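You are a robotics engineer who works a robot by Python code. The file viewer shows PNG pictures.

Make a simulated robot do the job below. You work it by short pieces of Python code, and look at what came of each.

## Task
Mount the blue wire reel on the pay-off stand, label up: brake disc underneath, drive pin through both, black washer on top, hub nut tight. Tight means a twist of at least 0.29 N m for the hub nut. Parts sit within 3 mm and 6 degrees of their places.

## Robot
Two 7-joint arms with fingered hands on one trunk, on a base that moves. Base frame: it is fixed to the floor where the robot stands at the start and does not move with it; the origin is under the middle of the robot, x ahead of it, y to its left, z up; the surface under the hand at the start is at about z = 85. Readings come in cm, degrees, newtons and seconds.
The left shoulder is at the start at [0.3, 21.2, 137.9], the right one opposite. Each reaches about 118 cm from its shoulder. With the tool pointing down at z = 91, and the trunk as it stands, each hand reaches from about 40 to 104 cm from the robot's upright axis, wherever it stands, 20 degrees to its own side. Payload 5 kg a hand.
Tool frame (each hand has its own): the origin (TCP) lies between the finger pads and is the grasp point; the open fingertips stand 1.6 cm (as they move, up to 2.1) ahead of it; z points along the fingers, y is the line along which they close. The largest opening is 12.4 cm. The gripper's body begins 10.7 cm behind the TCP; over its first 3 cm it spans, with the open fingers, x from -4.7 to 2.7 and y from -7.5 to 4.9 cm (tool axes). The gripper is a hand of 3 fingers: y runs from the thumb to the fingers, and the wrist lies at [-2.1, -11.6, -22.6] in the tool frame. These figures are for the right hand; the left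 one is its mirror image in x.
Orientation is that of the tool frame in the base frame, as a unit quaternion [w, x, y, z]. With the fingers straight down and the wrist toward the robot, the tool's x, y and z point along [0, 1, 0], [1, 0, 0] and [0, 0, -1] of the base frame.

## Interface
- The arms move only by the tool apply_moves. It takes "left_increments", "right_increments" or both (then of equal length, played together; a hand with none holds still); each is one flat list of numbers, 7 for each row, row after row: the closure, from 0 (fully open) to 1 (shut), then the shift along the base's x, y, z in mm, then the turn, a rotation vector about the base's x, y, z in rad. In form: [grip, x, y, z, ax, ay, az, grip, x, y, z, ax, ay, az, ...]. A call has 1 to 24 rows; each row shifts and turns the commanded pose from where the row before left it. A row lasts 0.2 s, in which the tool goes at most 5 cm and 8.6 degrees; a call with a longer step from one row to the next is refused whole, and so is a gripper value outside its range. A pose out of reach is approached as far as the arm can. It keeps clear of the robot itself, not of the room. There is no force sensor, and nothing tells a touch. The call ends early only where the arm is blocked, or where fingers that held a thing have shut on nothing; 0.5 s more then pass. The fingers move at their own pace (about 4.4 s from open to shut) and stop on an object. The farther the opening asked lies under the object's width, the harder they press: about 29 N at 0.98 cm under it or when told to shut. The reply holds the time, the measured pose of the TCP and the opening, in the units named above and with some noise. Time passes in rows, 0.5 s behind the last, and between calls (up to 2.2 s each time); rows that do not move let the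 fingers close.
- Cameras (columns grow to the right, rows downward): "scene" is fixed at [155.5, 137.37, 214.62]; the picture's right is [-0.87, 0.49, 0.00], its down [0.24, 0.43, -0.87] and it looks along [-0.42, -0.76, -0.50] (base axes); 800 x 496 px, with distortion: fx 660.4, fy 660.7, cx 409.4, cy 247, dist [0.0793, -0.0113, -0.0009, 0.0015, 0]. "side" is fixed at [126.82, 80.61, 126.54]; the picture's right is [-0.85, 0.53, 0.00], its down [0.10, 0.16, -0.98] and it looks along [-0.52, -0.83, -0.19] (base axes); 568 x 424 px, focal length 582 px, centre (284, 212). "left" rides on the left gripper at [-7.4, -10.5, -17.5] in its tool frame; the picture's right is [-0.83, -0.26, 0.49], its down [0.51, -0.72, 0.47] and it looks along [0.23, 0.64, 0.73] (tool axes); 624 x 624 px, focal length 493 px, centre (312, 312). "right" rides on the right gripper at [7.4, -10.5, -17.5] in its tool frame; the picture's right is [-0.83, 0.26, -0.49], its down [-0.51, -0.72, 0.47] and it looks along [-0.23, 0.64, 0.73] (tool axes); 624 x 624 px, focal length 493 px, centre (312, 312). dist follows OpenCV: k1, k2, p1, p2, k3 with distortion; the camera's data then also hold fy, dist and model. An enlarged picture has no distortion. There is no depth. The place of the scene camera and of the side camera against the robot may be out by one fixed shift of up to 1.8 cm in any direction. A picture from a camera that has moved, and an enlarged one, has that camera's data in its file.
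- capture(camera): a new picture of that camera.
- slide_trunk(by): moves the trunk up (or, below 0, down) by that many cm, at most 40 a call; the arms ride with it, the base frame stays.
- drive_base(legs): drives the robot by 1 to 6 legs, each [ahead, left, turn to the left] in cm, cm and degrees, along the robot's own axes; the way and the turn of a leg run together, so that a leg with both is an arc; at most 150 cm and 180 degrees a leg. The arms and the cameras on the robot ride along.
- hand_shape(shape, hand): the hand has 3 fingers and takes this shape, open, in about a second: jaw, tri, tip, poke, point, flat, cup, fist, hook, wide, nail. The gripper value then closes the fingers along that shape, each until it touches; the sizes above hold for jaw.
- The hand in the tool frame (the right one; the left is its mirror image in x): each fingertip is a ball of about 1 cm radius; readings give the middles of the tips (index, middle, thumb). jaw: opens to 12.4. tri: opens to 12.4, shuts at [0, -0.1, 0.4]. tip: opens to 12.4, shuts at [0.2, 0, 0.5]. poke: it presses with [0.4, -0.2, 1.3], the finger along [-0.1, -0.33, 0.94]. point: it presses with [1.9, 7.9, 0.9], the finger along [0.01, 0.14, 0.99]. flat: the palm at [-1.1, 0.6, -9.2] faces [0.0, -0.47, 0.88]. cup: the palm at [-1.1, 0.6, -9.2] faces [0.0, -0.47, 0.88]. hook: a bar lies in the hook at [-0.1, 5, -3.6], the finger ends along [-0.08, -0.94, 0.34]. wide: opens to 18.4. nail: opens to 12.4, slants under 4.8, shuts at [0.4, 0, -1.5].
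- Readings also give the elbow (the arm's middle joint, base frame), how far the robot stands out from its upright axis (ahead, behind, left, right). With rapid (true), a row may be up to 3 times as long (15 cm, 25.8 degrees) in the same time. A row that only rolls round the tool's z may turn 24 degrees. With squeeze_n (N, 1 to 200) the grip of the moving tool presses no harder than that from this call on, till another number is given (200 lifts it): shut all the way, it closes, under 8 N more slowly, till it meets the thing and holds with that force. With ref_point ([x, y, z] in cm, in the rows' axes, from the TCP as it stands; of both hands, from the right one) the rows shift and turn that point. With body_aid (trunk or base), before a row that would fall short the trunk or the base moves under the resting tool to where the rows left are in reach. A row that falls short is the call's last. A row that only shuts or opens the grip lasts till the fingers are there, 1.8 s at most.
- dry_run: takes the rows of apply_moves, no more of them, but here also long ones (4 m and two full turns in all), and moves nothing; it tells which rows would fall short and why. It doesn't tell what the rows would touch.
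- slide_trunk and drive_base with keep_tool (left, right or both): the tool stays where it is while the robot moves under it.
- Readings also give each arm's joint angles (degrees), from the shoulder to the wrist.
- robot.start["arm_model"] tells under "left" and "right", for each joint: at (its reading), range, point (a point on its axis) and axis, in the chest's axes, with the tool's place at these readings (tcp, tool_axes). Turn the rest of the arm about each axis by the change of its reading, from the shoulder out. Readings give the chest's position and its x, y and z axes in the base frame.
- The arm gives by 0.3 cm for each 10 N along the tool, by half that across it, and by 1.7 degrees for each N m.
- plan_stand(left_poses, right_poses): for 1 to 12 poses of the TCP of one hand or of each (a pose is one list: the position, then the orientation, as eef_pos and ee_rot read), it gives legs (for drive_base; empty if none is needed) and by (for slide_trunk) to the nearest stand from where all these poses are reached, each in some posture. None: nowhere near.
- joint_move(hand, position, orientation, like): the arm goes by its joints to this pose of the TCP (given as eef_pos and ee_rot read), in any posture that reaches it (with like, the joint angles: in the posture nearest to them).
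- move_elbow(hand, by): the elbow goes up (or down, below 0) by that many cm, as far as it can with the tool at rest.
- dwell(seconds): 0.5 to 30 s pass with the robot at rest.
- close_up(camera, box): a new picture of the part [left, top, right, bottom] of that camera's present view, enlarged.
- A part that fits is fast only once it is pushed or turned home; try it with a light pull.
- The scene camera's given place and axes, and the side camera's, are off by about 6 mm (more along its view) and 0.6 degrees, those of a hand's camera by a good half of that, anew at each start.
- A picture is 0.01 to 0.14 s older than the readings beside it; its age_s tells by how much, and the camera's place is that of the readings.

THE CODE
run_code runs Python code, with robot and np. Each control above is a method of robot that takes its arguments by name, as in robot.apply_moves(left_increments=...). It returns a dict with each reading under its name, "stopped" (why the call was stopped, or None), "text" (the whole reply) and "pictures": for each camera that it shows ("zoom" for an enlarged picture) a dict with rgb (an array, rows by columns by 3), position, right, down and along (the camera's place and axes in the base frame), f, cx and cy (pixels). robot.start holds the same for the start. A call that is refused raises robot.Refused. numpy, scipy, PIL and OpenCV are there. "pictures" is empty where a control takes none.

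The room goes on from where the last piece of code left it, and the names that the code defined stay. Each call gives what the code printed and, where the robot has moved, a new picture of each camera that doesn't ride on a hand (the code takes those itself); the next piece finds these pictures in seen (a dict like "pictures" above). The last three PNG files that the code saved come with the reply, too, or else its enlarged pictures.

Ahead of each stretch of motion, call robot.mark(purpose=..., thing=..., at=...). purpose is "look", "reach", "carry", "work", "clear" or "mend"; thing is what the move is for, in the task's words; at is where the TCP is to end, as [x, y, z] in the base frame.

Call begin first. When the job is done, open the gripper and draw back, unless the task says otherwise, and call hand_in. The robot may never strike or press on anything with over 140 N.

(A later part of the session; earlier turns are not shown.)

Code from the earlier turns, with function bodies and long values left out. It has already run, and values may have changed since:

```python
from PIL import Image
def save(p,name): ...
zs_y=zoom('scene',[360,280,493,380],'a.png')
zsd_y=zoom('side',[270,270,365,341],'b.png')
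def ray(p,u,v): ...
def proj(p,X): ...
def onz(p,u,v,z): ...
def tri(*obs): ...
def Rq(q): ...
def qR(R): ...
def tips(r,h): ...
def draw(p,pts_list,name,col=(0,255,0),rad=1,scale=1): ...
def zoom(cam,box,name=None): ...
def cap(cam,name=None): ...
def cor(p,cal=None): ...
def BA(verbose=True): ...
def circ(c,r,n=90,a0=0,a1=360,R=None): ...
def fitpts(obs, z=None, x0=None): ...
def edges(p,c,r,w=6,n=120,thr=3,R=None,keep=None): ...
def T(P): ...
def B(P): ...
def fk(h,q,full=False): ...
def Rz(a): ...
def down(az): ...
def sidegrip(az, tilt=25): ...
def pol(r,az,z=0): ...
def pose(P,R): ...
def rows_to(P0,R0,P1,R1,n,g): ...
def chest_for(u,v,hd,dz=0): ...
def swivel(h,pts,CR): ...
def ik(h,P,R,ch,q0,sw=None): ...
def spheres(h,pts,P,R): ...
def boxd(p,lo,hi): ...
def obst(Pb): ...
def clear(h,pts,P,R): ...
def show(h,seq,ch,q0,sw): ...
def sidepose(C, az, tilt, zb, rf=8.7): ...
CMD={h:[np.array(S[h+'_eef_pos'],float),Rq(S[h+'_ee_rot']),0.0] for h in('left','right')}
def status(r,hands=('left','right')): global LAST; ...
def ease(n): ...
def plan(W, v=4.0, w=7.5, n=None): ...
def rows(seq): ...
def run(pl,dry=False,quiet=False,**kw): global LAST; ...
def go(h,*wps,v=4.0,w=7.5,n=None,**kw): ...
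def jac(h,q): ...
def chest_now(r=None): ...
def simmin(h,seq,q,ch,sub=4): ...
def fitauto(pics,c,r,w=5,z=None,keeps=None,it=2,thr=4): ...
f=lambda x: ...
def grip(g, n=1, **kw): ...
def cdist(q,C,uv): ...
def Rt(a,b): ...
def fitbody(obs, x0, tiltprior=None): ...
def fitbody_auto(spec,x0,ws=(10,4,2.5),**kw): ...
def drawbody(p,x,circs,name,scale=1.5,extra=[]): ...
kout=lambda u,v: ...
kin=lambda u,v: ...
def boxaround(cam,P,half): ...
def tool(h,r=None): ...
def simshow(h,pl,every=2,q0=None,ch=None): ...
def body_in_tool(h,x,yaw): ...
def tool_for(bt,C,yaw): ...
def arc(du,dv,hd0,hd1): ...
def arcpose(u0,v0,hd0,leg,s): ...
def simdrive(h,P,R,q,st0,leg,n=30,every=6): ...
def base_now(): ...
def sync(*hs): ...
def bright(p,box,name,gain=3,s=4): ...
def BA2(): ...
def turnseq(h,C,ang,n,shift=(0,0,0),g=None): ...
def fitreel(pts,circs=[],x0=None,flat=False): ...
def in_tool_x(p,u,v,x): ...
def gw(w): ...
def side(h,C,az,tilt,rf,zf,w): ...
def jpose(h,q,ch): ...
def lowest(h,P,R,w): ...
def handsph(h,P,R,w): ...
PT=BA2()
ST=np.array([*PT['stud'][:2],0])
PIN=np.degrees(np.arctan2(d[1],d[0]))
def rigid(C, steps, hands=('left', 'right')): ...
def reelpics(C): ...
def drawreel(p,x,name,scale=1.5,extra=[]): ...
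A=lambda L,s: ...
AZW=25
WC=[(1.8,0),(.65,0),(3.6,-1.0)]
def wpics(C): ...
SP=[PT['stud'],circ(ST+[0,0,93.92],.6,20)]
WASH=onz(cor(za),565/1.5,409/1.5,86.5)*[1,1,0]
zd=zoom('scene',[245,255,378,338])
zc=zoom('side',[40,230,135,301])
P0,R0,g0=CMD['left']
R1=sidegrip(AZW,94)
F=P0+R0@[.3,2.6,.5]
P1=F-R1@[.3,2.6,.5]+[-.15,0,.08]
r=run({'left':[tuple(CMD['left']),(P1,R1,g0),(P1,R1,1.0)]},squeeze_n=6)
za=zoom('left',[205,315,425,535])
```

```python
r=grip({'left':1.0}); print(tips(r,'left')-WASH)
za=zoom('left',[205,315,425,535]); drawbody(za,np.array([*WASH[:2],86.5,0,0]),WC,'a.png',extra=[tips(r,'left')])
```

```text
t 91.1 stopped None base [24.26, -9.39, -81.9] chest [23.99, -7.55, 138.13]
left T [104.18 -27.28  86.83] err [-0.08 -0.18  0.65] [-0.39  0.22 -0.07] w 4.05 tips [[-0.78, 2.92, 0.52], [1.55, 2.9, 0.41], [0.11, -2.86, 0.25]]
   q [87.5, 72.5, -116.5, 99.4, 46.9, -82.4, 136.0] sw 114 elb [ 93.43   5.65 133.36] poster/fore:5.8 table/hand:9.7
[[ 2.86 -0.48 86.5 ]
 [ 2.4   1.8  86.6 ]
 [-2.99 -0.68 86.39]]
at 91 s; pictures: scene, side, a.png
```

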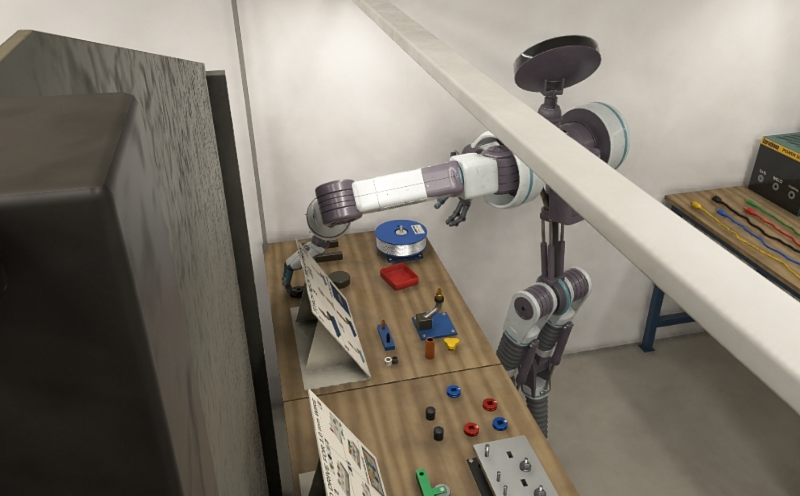

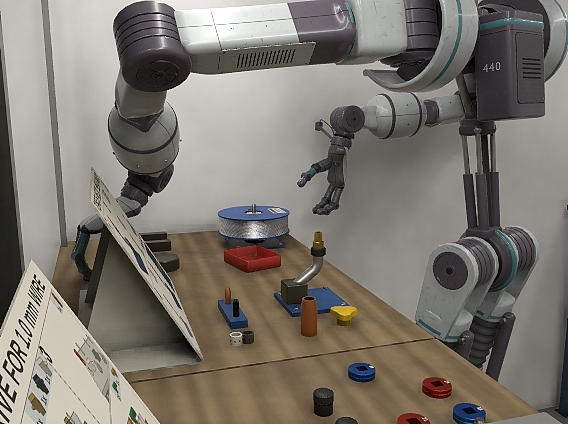

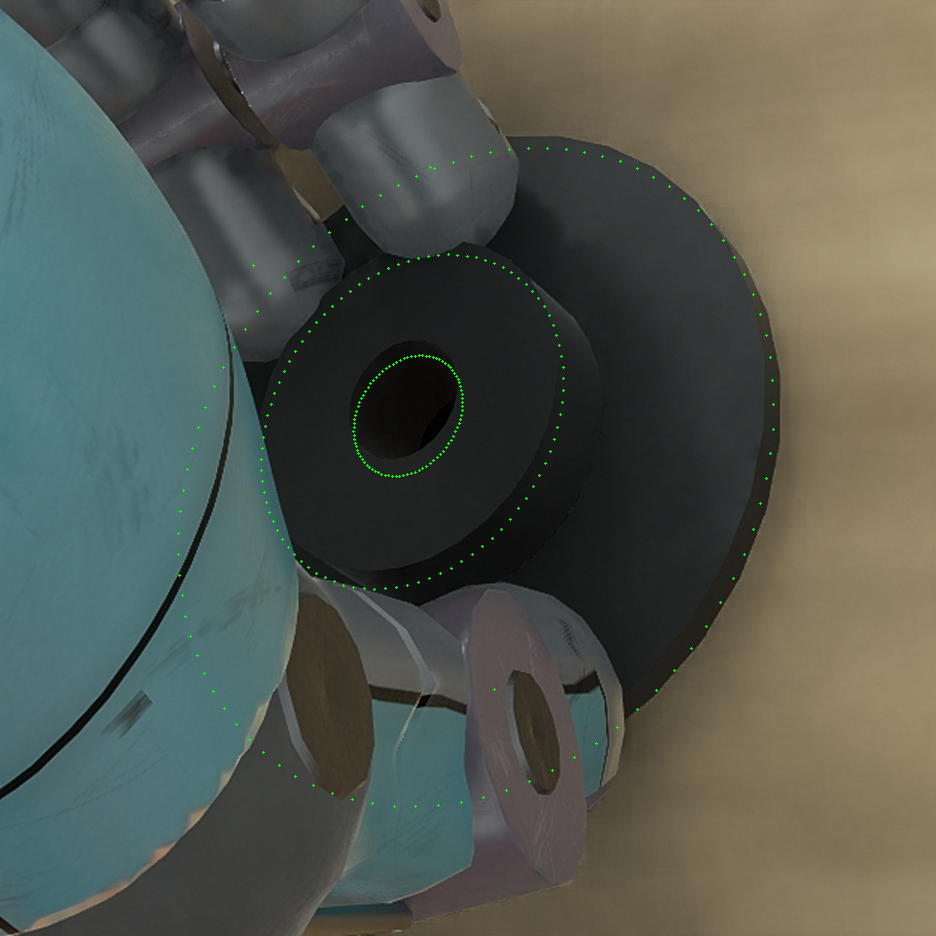

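```python
P0,R0,g0=CMD['left']
r=run({'left':[(P0+[0,0,z],R0,1.0) for z in(0,.08,.16,.22,.27)]},squeeze_n=8); print(tips(r,'left')-WASH)
za=zoom('left',[205,315,425,535]); drawbody(za,np.array([*WASH[:2],86.5,0,0]),WC,'a.png',extra=[tips(r,'left')])
```

```text
t 91.9 stopped None base [24.25, -9.39, -81.9] chest [24.1, -7.61, 138.23]
left T [104.17 -27.25  86.85] err [-0.08 -0.15  0.4 ] [-0.34  0.47  0.  ] w 3.92 tips [[-0.92, 2.79, 0.47], [1.6, 2.79, 0.4], [0.04, -2.85, 0.3]]
   q [87.6, 72.6, -116.4, 99.5, 47.0, -82.6, 135.9] sw 113 elb [ 93.15   5.76 133.7 ] poster/fore:5.8 table/hand:9.7
[[ 2.75 -0.61 86.55]
 [ 2.28  1.86 86.61]
 [-2.97 -0.72 86.38]]
at 92 s; pictures: scene, side, a.png
```

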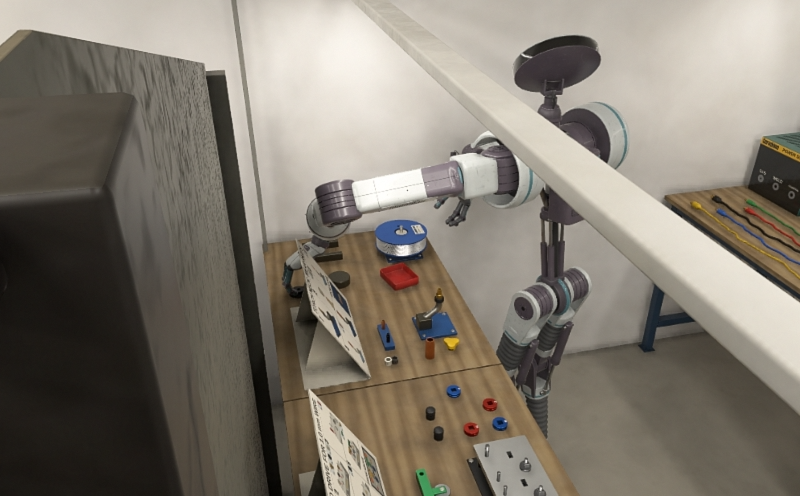

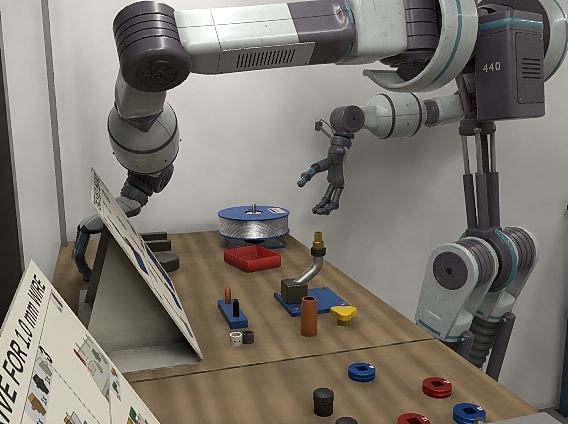

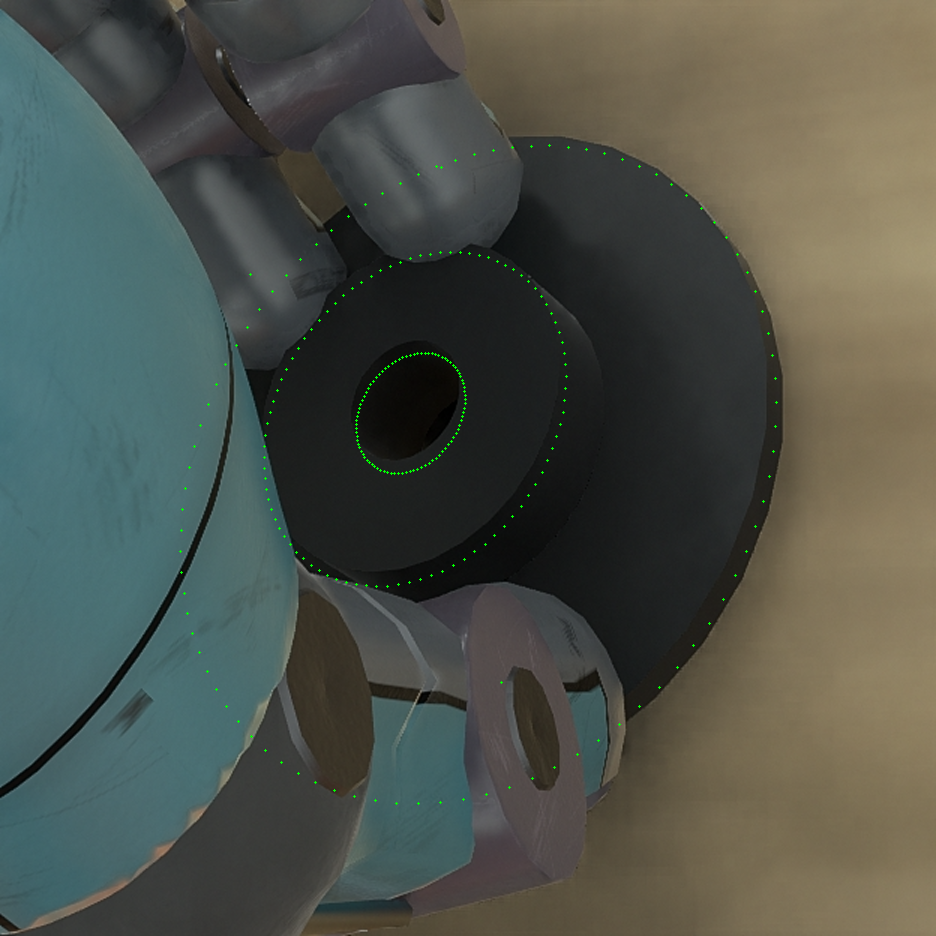

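```python
P0,R0,g0=CMD['left']; R1=sidegrip(AZW,92.3); F=P0+R0@[.3,2.6,.5]; P1=F-R1@[.3,2.6,.5]+[.1,.05,-.05]
r=run({'left':[tuple(CMD['left']),(P1,R1,1.0),(P1,R1,1.0),(P1,R1,1.0)]},squeeze_n=14); print(tips(r,'left')-WASH)
za=zoom('left',[205,315,425,535]); drawbody(za,np.array([*WASH[:2],86.5,0,0]),WC,'a.png',extra=[tips(r,'left')])
```

```text
t 92.8 stopped None base [24.26, -9.39, -81.9] chest [24.12, -7.62, 138.23]
left T [104.28 -27.24  86.83] err [-0.08 -0.21  0.35] [-0.61 -0.12  0.09] w 3.55 tips [[-0.86, 2.71, 0.47], [1.51, 2.54, 0.4], [0.07, -2.97, 0.31]]
   q [87.5, 73.3, -116.0, 99.5, 47.6, -81.5, 135.3] sw 113 elb [ 93.41   6.34 133.86] poster/fore:5.6 cab/hand:9.5
[[ 2.77 -0.58 86.48]
 [ 2.16  1.72 86.52]
 [-2.99 -0.73 86.4 ]]
at 93 s; pictures: scene, side, a.png
```

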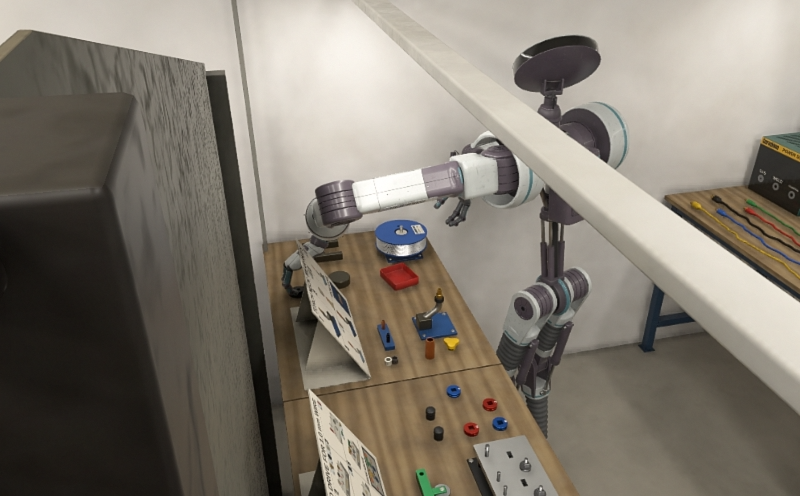

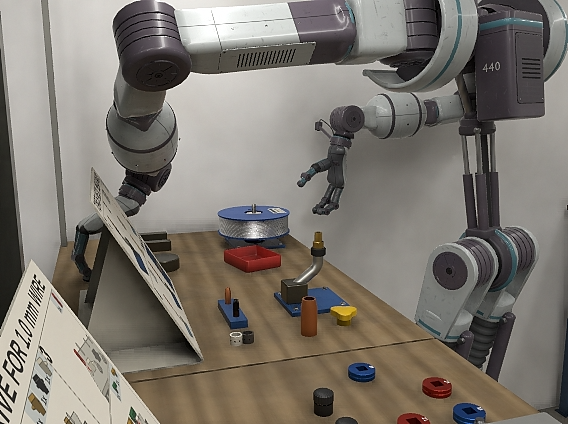

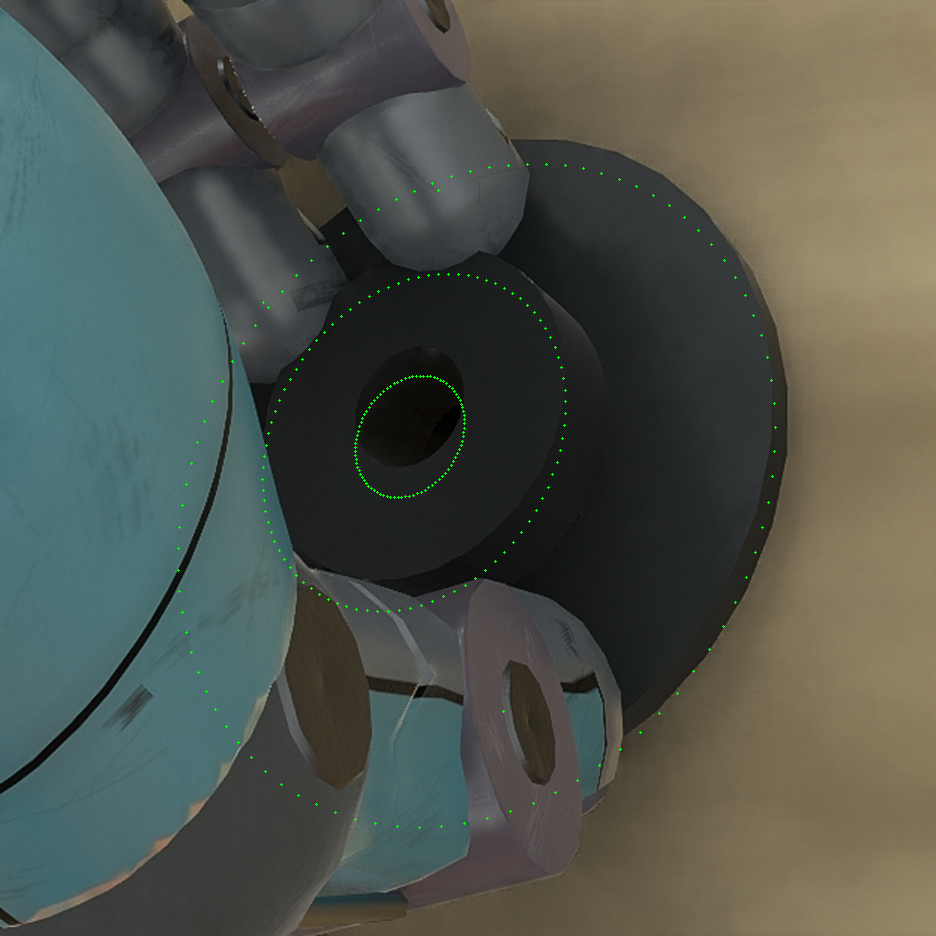

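```python
P0,R0,g0=CMD['left']
r=run({'left':[(P0+[0,0,z],R0,1.0) for z in(0,.2,.45,.8,1.3,1.8)]},squeeze_n=11); print(tips(r,'left')-WASH)
za=zoom('left',[205,315,425,535]); drawbody(za,np.array([*(WASH[:2]+[.3,0]),87.95,0,0]),WC,'a.png',extra=[tips(r,'left')])
zd=zoom('scene',[245,255,378,338]); draw(cor(zd),[tips(r,'left')],'b.png',scale=1.5)
```

```text
t 94.2 stopped None base [24.26, -9.39, -81.9] chest [24.17, -7.67, 138.21]
left T [104.22 -27.08  88.46] err [-0.1  -0.04  0.18] [-0.41  0.31  0.  ] w 3.53 tips [[-0.77, 2.7, 0.4], [1.57, 2.61, 0.42], [0.04, -2.87, 0.4]]
   q [88.4, 74.4, -115.0, 100.8, 48.1, -82.9, 133.9] sw 112 elb [ 93.38   7.05 134.19] poster/fore:6.1 cab/hand:9.4
[[ 2.72 -0.32 88.16]
 [ 2.2   1.96 88.12]
 [-2.9  -0.56 87.96]]
at 94 s; pictures: scene, side, a.png, b.png
```

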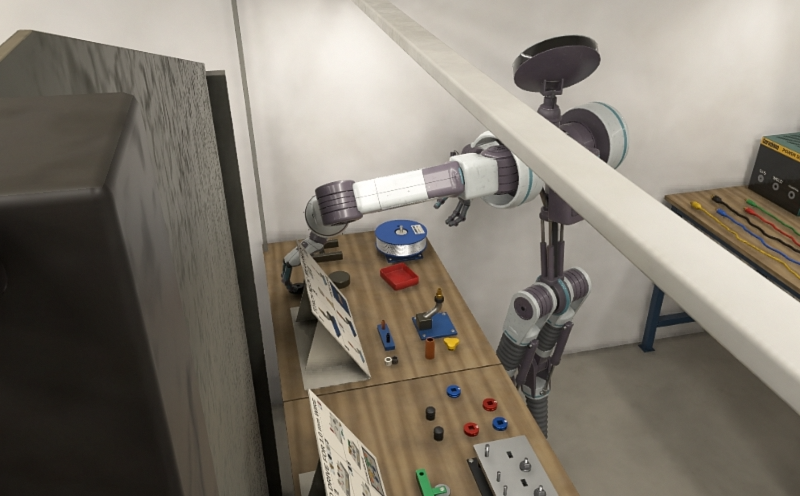

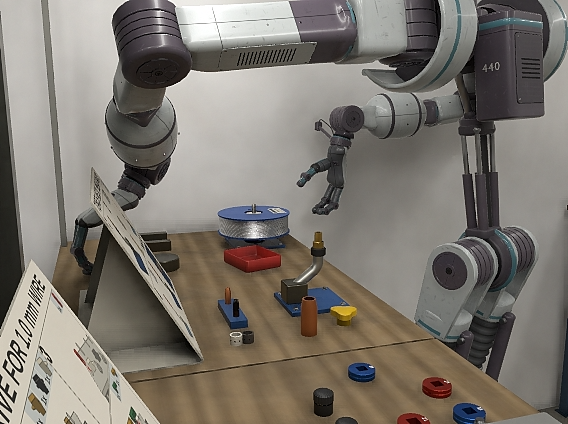

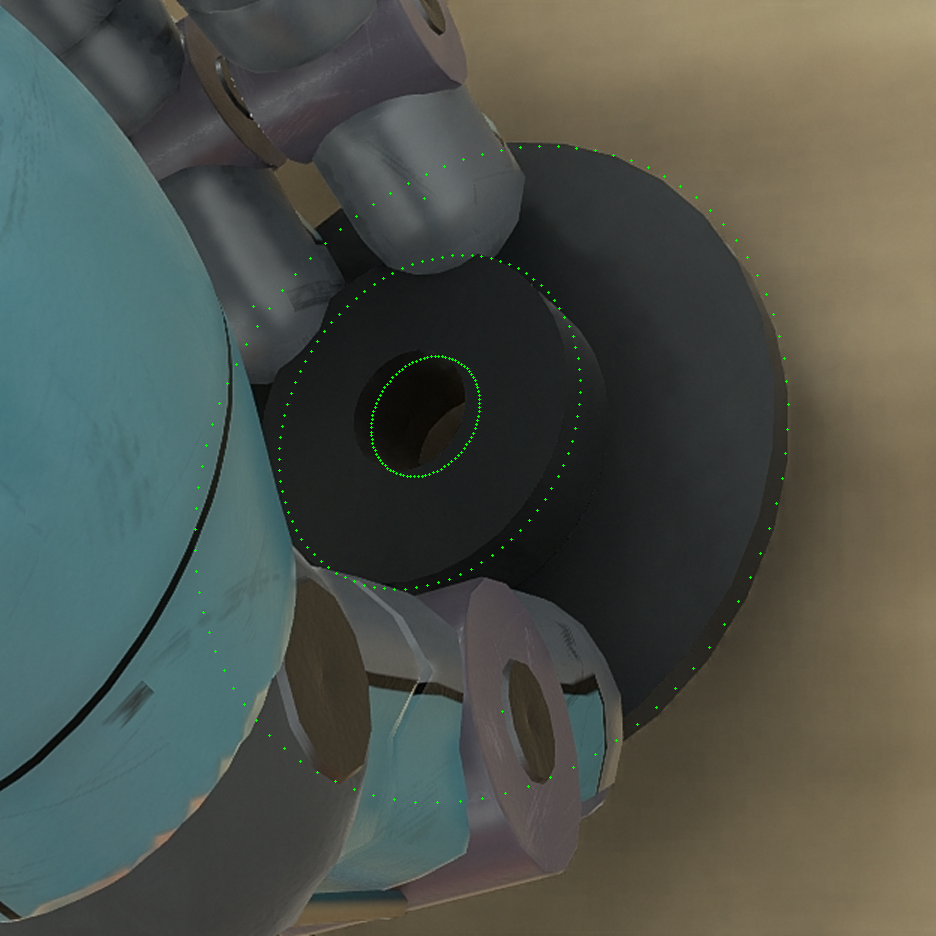

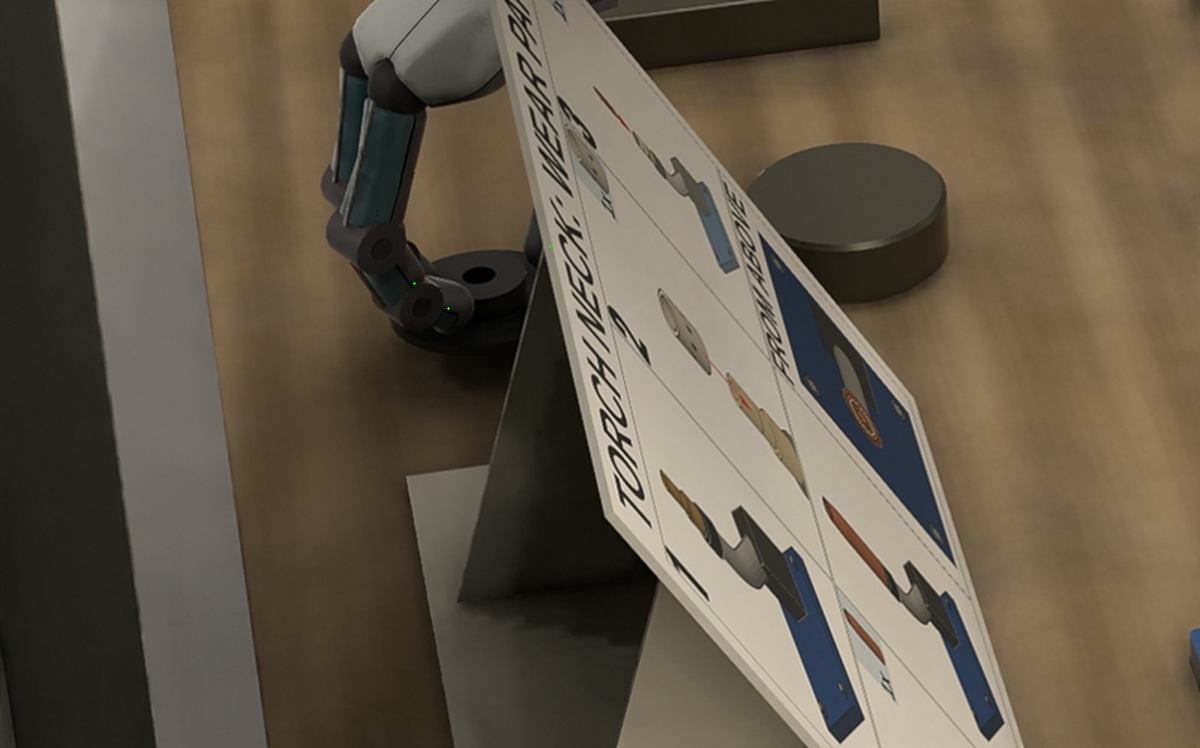

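```python
xw,e=fitbody([(za,.65,0,A([(354,422),(465,398),(420,350),(400,470)],1.5)),(za,3.6,-1,A([(535,143),(774,425),(680,680)],1.5)),(za,1.8,0,A([(566,390),(265,440),(385,582)],1.5))],[94.7,-51.8,88.1,0,0],tiltprior=.01); print(xw,e)
P,R=tool('left'); bt=(R.T@(xw[:3]-P),R.T@Rt(xw[3]*.5,xw[4]*.5)); print(bt[0])
robot.mark(purpose='carry',thing='black washer',at=[float(ST[0]),float(ST[1]),95.9])
P0,R0,_=CMD['left']; P1,R1=tool_for(bt,ST+[0,0,98.3],-60)
pl=plan({'left':[(P0+B([-1.5,-.8,4]),Rz(-2)@R0,1),(B([88,-36,98]),Rz(-25)@R0,1),(P1+B([2,.8,1.2]),Rz(3)@R1,1),(P1,R1,1)]},v=2.7)
r=run(pl)
za,zb,zc=wpics(ST+[0,0,97]); xw=np.array([*ST[:2],98.5,0,0]); zd=zoom('scene',boxaround('scene',ST+[0,0,97],66))
drawbody(za,xw,WC,'a.png'); drawbody(zd,xw,WC,'b.png',extra=SP); drawbody(zc,xw,WC,'c.png',2,SP)
```

```text
[ 94.7  -51.86  88.15   0.38   0.87] 0.0033362355738240303
[0.05 0.4  0.32]
t 98.9 stopped None base [24.26, -9.39, -81.9] chest [24.17, -7.68, 138.2]
left T [ 62.18 -45.1   98.64] err [-0.18  0.09  0.04] [-0.2  -0.19  0.29] w 3.56 tips [[-0.83, 2.64, 0.46], [1.63, 2.69, 0.44], [0.04, -2.82, 0.35]]
   q [93.6, 48.0, -112.6, 130.9, 37.6, -93.7, 123.7] sw 101 elb [ 89.41 -14.93 134.77] cab/elbow:18.5 wall/hand:18.6
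at 99 s; pictures: scene, side, a.png, b.png, c.png
```

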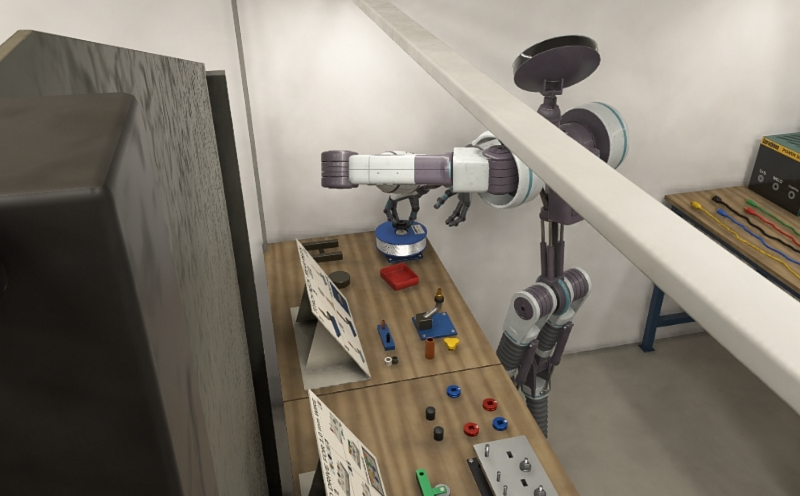

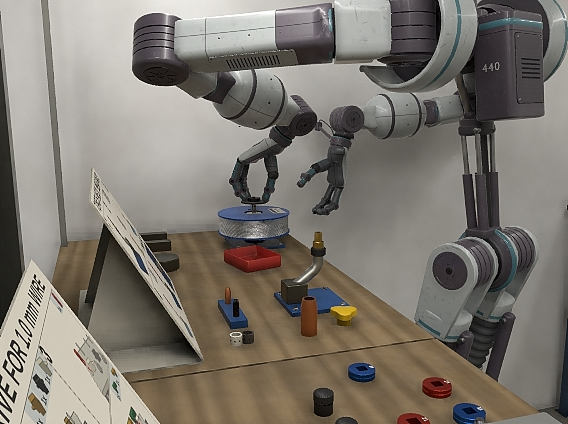

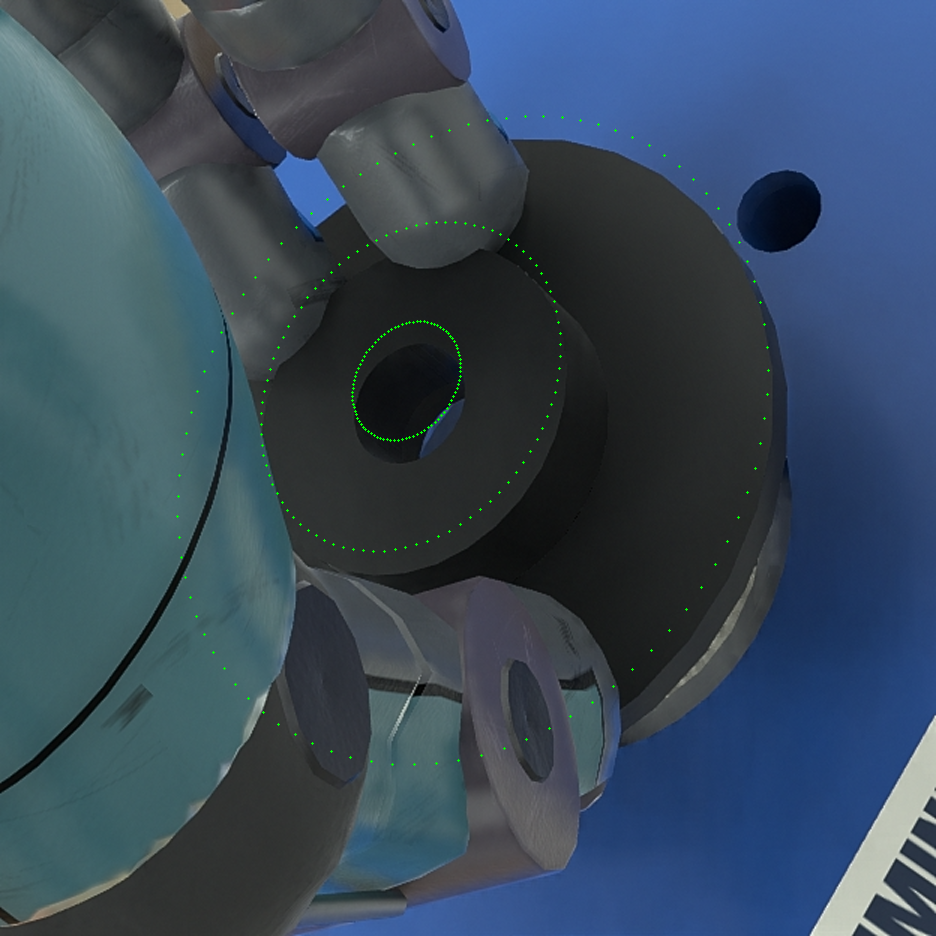

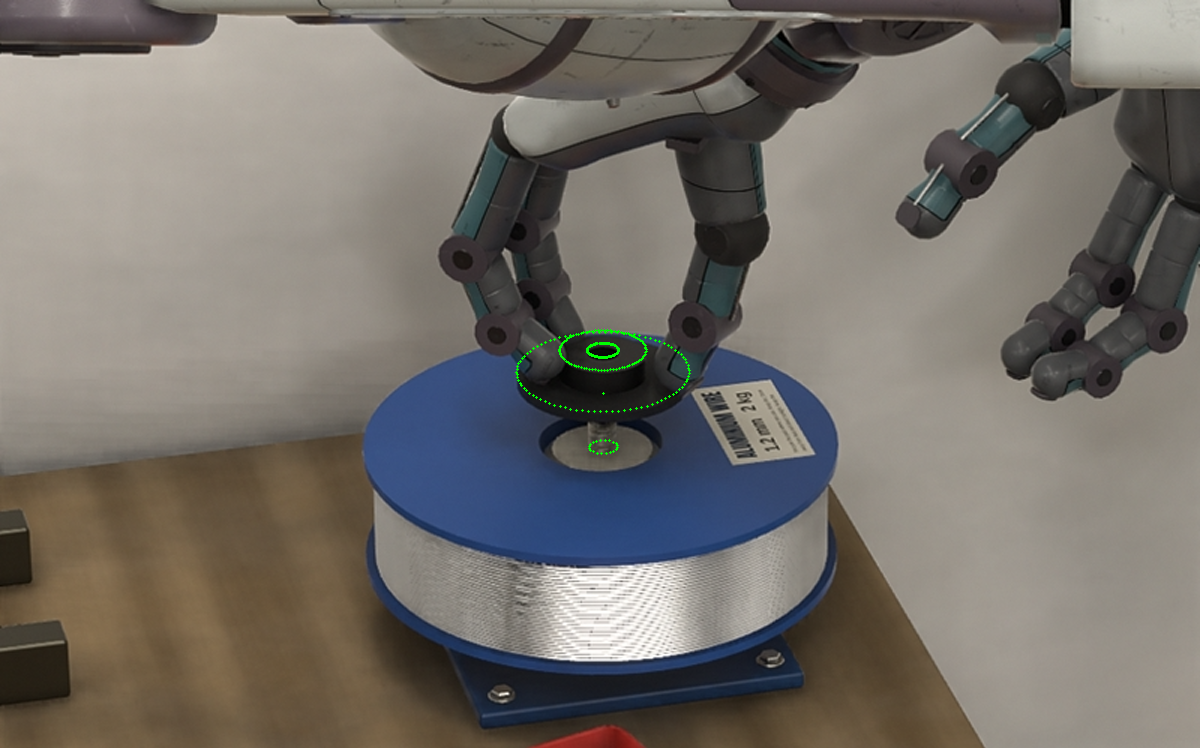

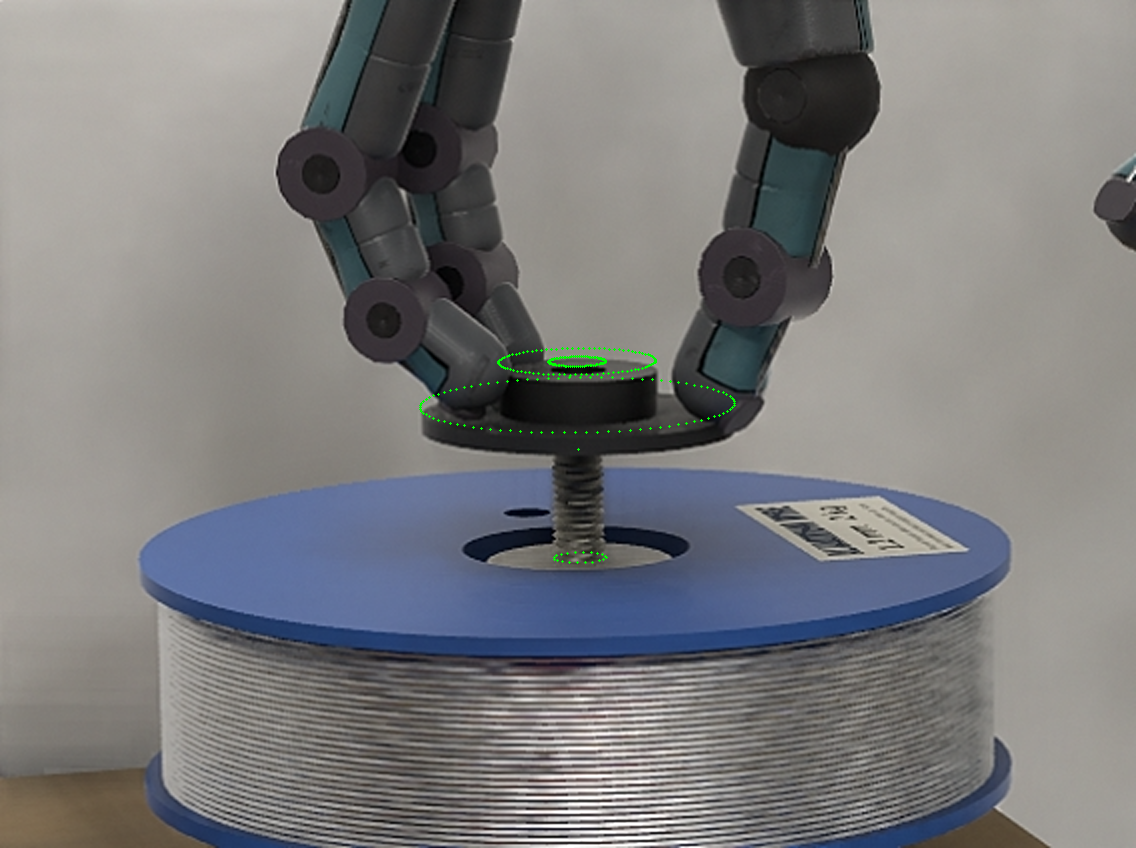

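```python
o_l=[(za,.65,0,A([(354.5,415),(464.5,392),(420,343.5),(400,463)],1.5)),(za,3.6,-1,A([(535,140),(774,420),(680,672)],1.5)),(za,1.8,0,A([(566,385),(263,435),(385,573)],1.5))]
o_s=[(zc,3.6,-1,A([(421,414)],2)),(zc,3.6,-1.3,A([(580,454)],2)),(zc,1.8,0,A([(658,367),(580,381)],2))]
print(fitbody(o_l,xw,tiltprior=.005)); xw,e=fitbody(o_l+o_s,xw,tiltprior=.005); print(xw,e,ST)
print('pin hole seen',onz(cor(za),779/1.5,211.5/1.5,94.15),'pin',PT['pin'])
for uv in[(757,583),(722,650),(668,700)]: print('spindle face r',np.linalg.norm((onz(cor(za),uv[0]/1.5,uv[1]/1.5,93.92)-ST)[:2]))
for uv in[(791,520),(762,630),(690,715)]: print('bore r',np.linalg.norm((onz(cor(za),uv[0]/1.5,uv[1]/1.5,94.15)-ST)[:2]))
ze=zoom('left',[330,340,590,600],'a.png'); save(zb,'b.png')
```

```text
(array([ 49.44, -59.22,  98.49,   1.44,  -0.2 ]), np.float64(0.004824409163301153))
[ 49.57 -59.26  98.32   0.78  -1.34] 0.0066807194107629825 [ 49.59 -59.43   0.  ]
pin hole seen [ 48.61 -63.64  94.15] pin [ 48.51 -63.75  90.26]
spindle face r 2.1604492916775544
spindle face r 2.2271097220673464
spindle face r 2.2890718078651693
bore r 2.4974144354695103
bore r 2.5956087808517365
bore r 2.6740901639494314
at 99 s; pictures: a.png, b.png
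```

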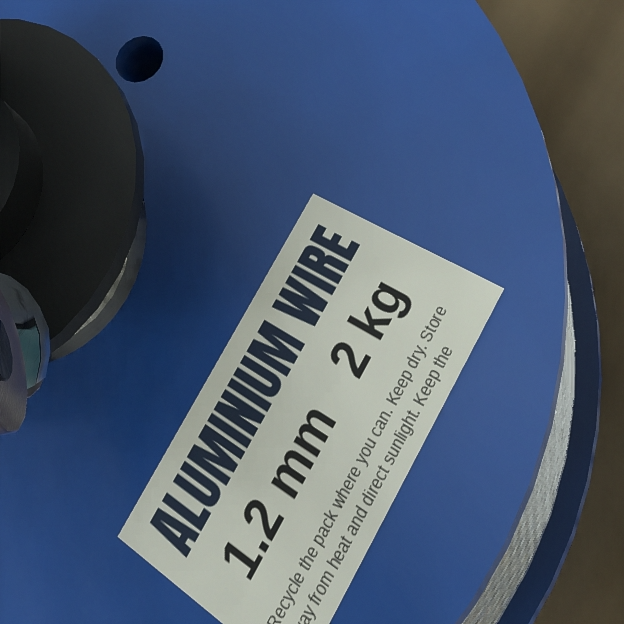

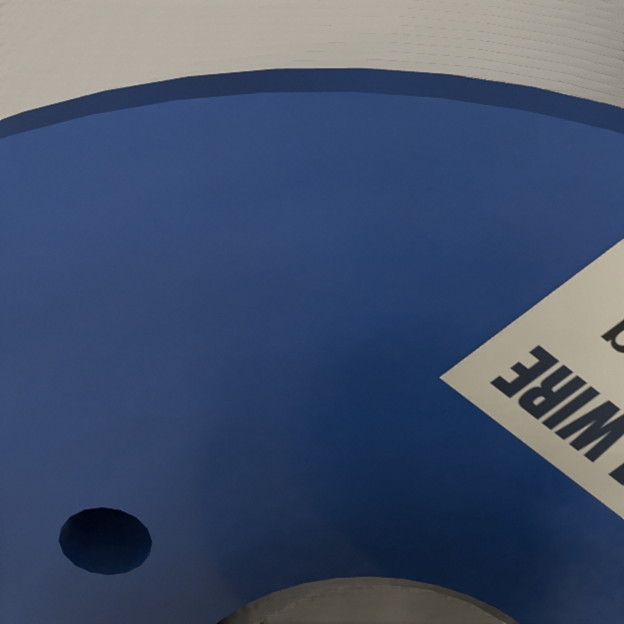

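```python
xr,e=fitreel([(ze,'lab1',313.5,193.5),(ze,'lab2',504,288),(ze,'lab3',117.5,538),(ze,'rpin',139.5,59)],x0=[*ST[:2],94.15,0,0,PIN],flat=94.15); print(xr,e)
P0,R0,_=CMD['left']; d=np.array([0.0,-.08,0])
r=run({'left':[(P0,R0,1)]+[(P0+d+[0,0,-z],R0,1) for z in(.2,.4,.6,.8,1.05,1.3)]})
za,zb,zc=wpics(ST+[0,0,97]); xw=np.array([*ST[:2],97.02,0,0])
drawbody(za,xw,WC,'a.png'); drawbody(zc,xw,WC,'c.png',2,SP)
```

```text
[  49.7   -59.33   94.17   -0.      0.   -104.56] 0.01931051525057436
t 100.4 stopped None base [24.26, -9.39, -81.9] chest [24.17, -7.69, 138.2]
left T [ 62.38 -45.05  97.39] err [0.03 0.17 0.09] [-0.24 -0.08  0.29] w 3.56 tips [[-0.83, 2.64, 0.46], [1.63, 2.69, 0.44], [0.1, -2.86, 0.34]]
   q [92.3, 47.8, -113.0, 130.1, 36.2, -93.0, 124.0] sw 101 elb [ 89.32 -14.49 133.76] cab/elbow:18.6 wall/hand:18.7
at 100 s; pictures: scene, side, a.png, c.png
```

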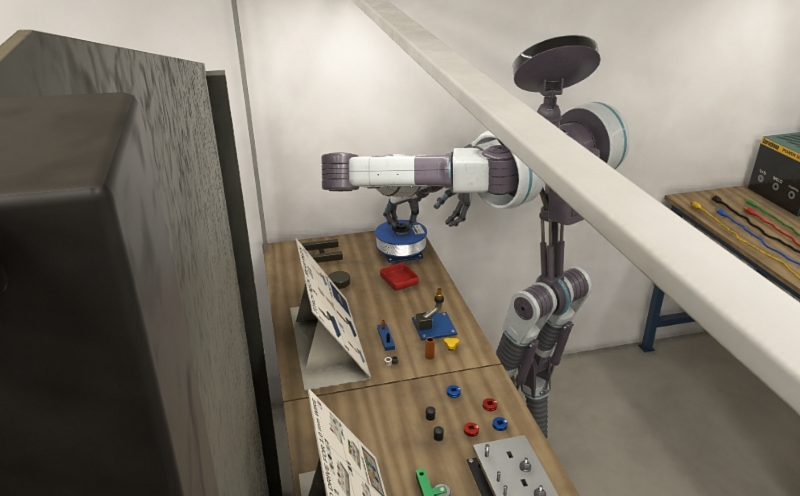

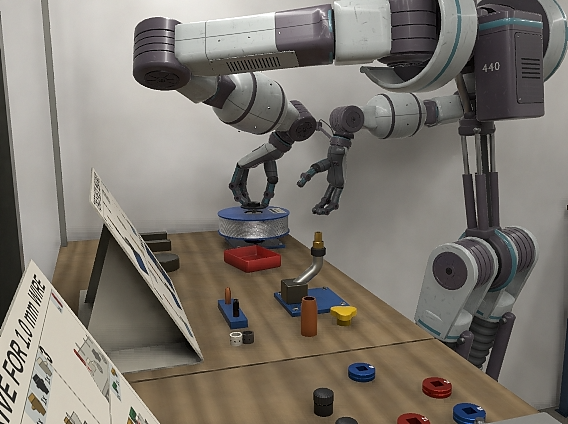

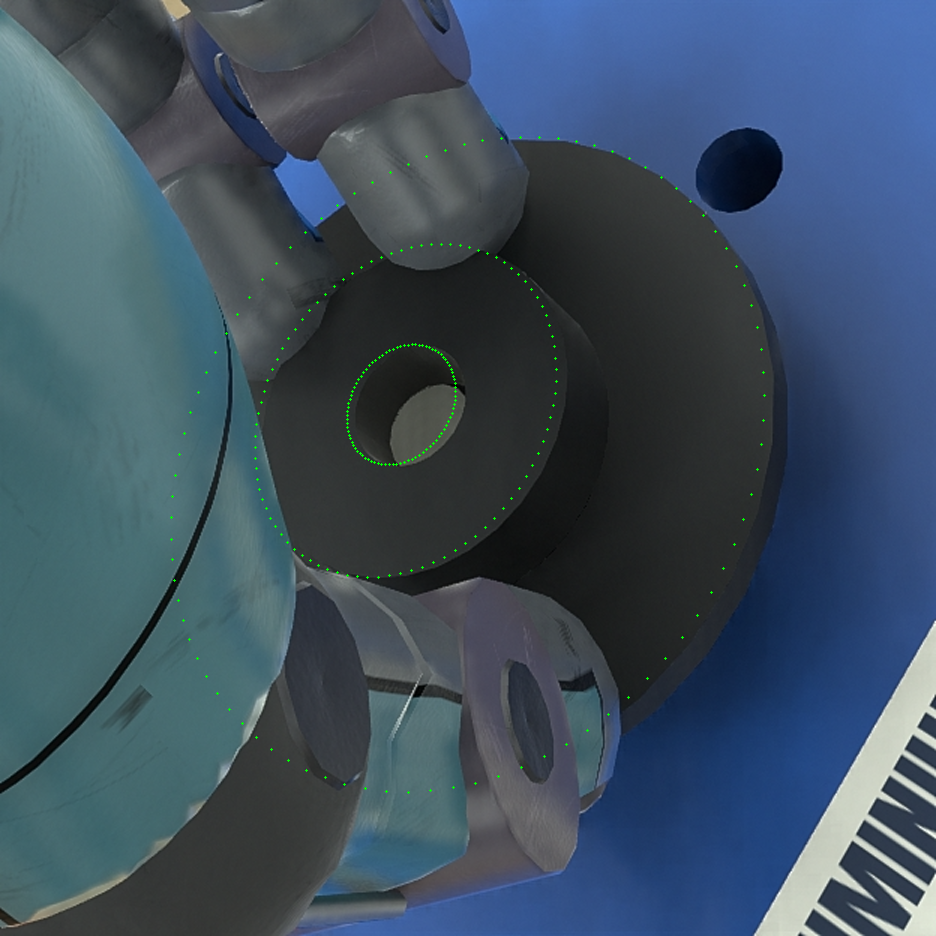

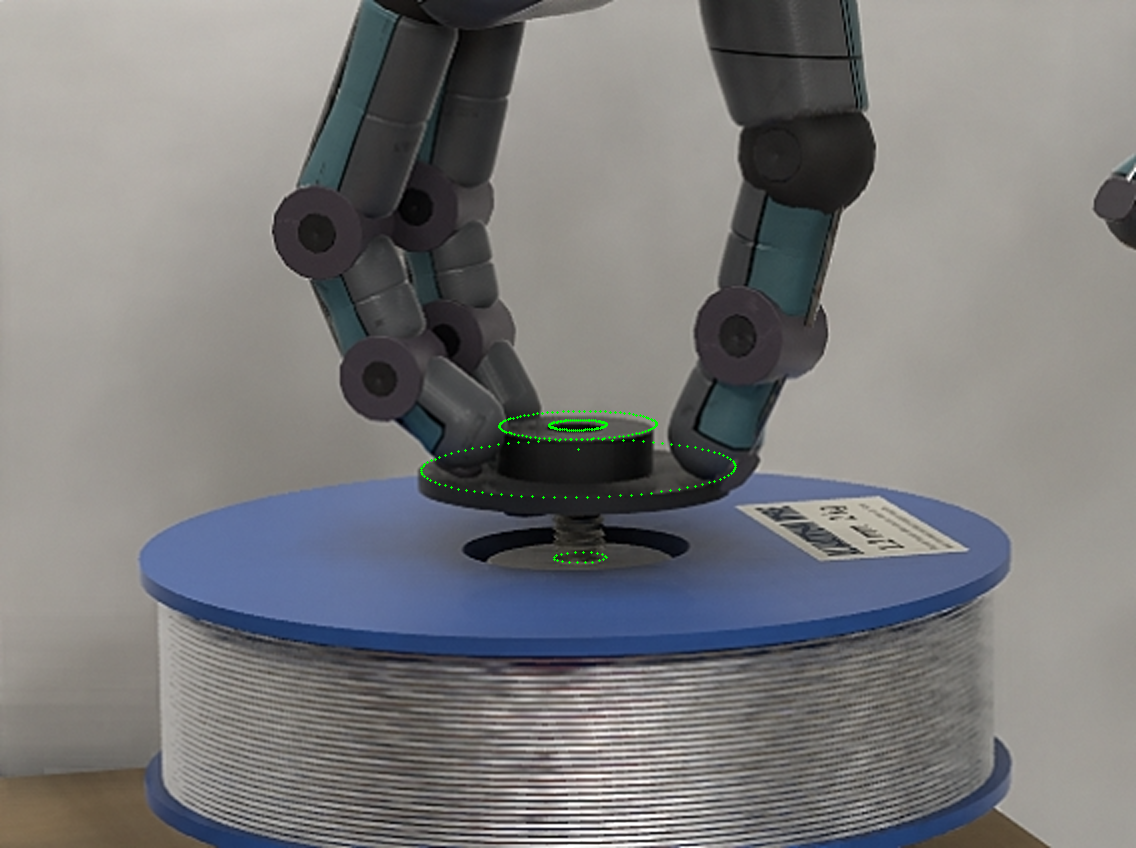

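```python
P0,R0,_=CMD['left']
r=run({'left':[(P0+[0,0,-z],R0,1) for z in(0,.4,.85,1.25,1.5)]},quiet=True)
robot.mark(purpose='clear',thing='black washer',at=[float(x) for x in ST+[0,0,102]])
r=grip({'left':gw(6.6)})
NUT=tri((cor(zsd_y),441,238),(cor(zs_y),524,301))[0]; print(NUT,T(NUT))
zn1=zoom('side',boxaround('side',NUT,47)); zn2=zoom('scene',boxaround('scene',NUT,66))
def crop(p,box,name,s):
    Image.fromarray(np.asarray(p['rgb']).astype(np.uint8)[box[1]:box[3],box[0]:box[2]]).resize(((box[2]-box[0])*s,(box[3]-box[1])*s),Image.BICUBIC).save(name)
crop(zn1,[184,160,384,340],'a.png',4); crop(zn2,[340,210,460,320],'b.png',7)
za=zoom('left',[205,315,425,535]); drawbody(za,np.array([*ST[:2],95.47,0,0]),WC,'c.png',extra=[PT['stud']])
```

```text
t 103.1 stopped None base [24.26, -9.39, -81.9] chest [24.17, -7.69, 138.2]
left T [ 62.23 -45.21  95.82] err [-0.16  0.05  0.02] [-0.24 -0.08  0.29] w 6.83 tips [[-0.79, 4.37, 0.45], [1.56, 4.44, 0.46], [0.03, -4.51, 0.29]]
   q [90.8, 47.5, -113.3, 129.2, 34.7, -92.5, 124.4] sw 101 elb [ 89.36 -14.82 133.25] poster/elbow:18.4 wall/hand:18.5
[64.01 -0.23 87.39] [62.08 15.59 87.39]
at 103 s; pictures: scene, side, a.png, b.png, c.png
```

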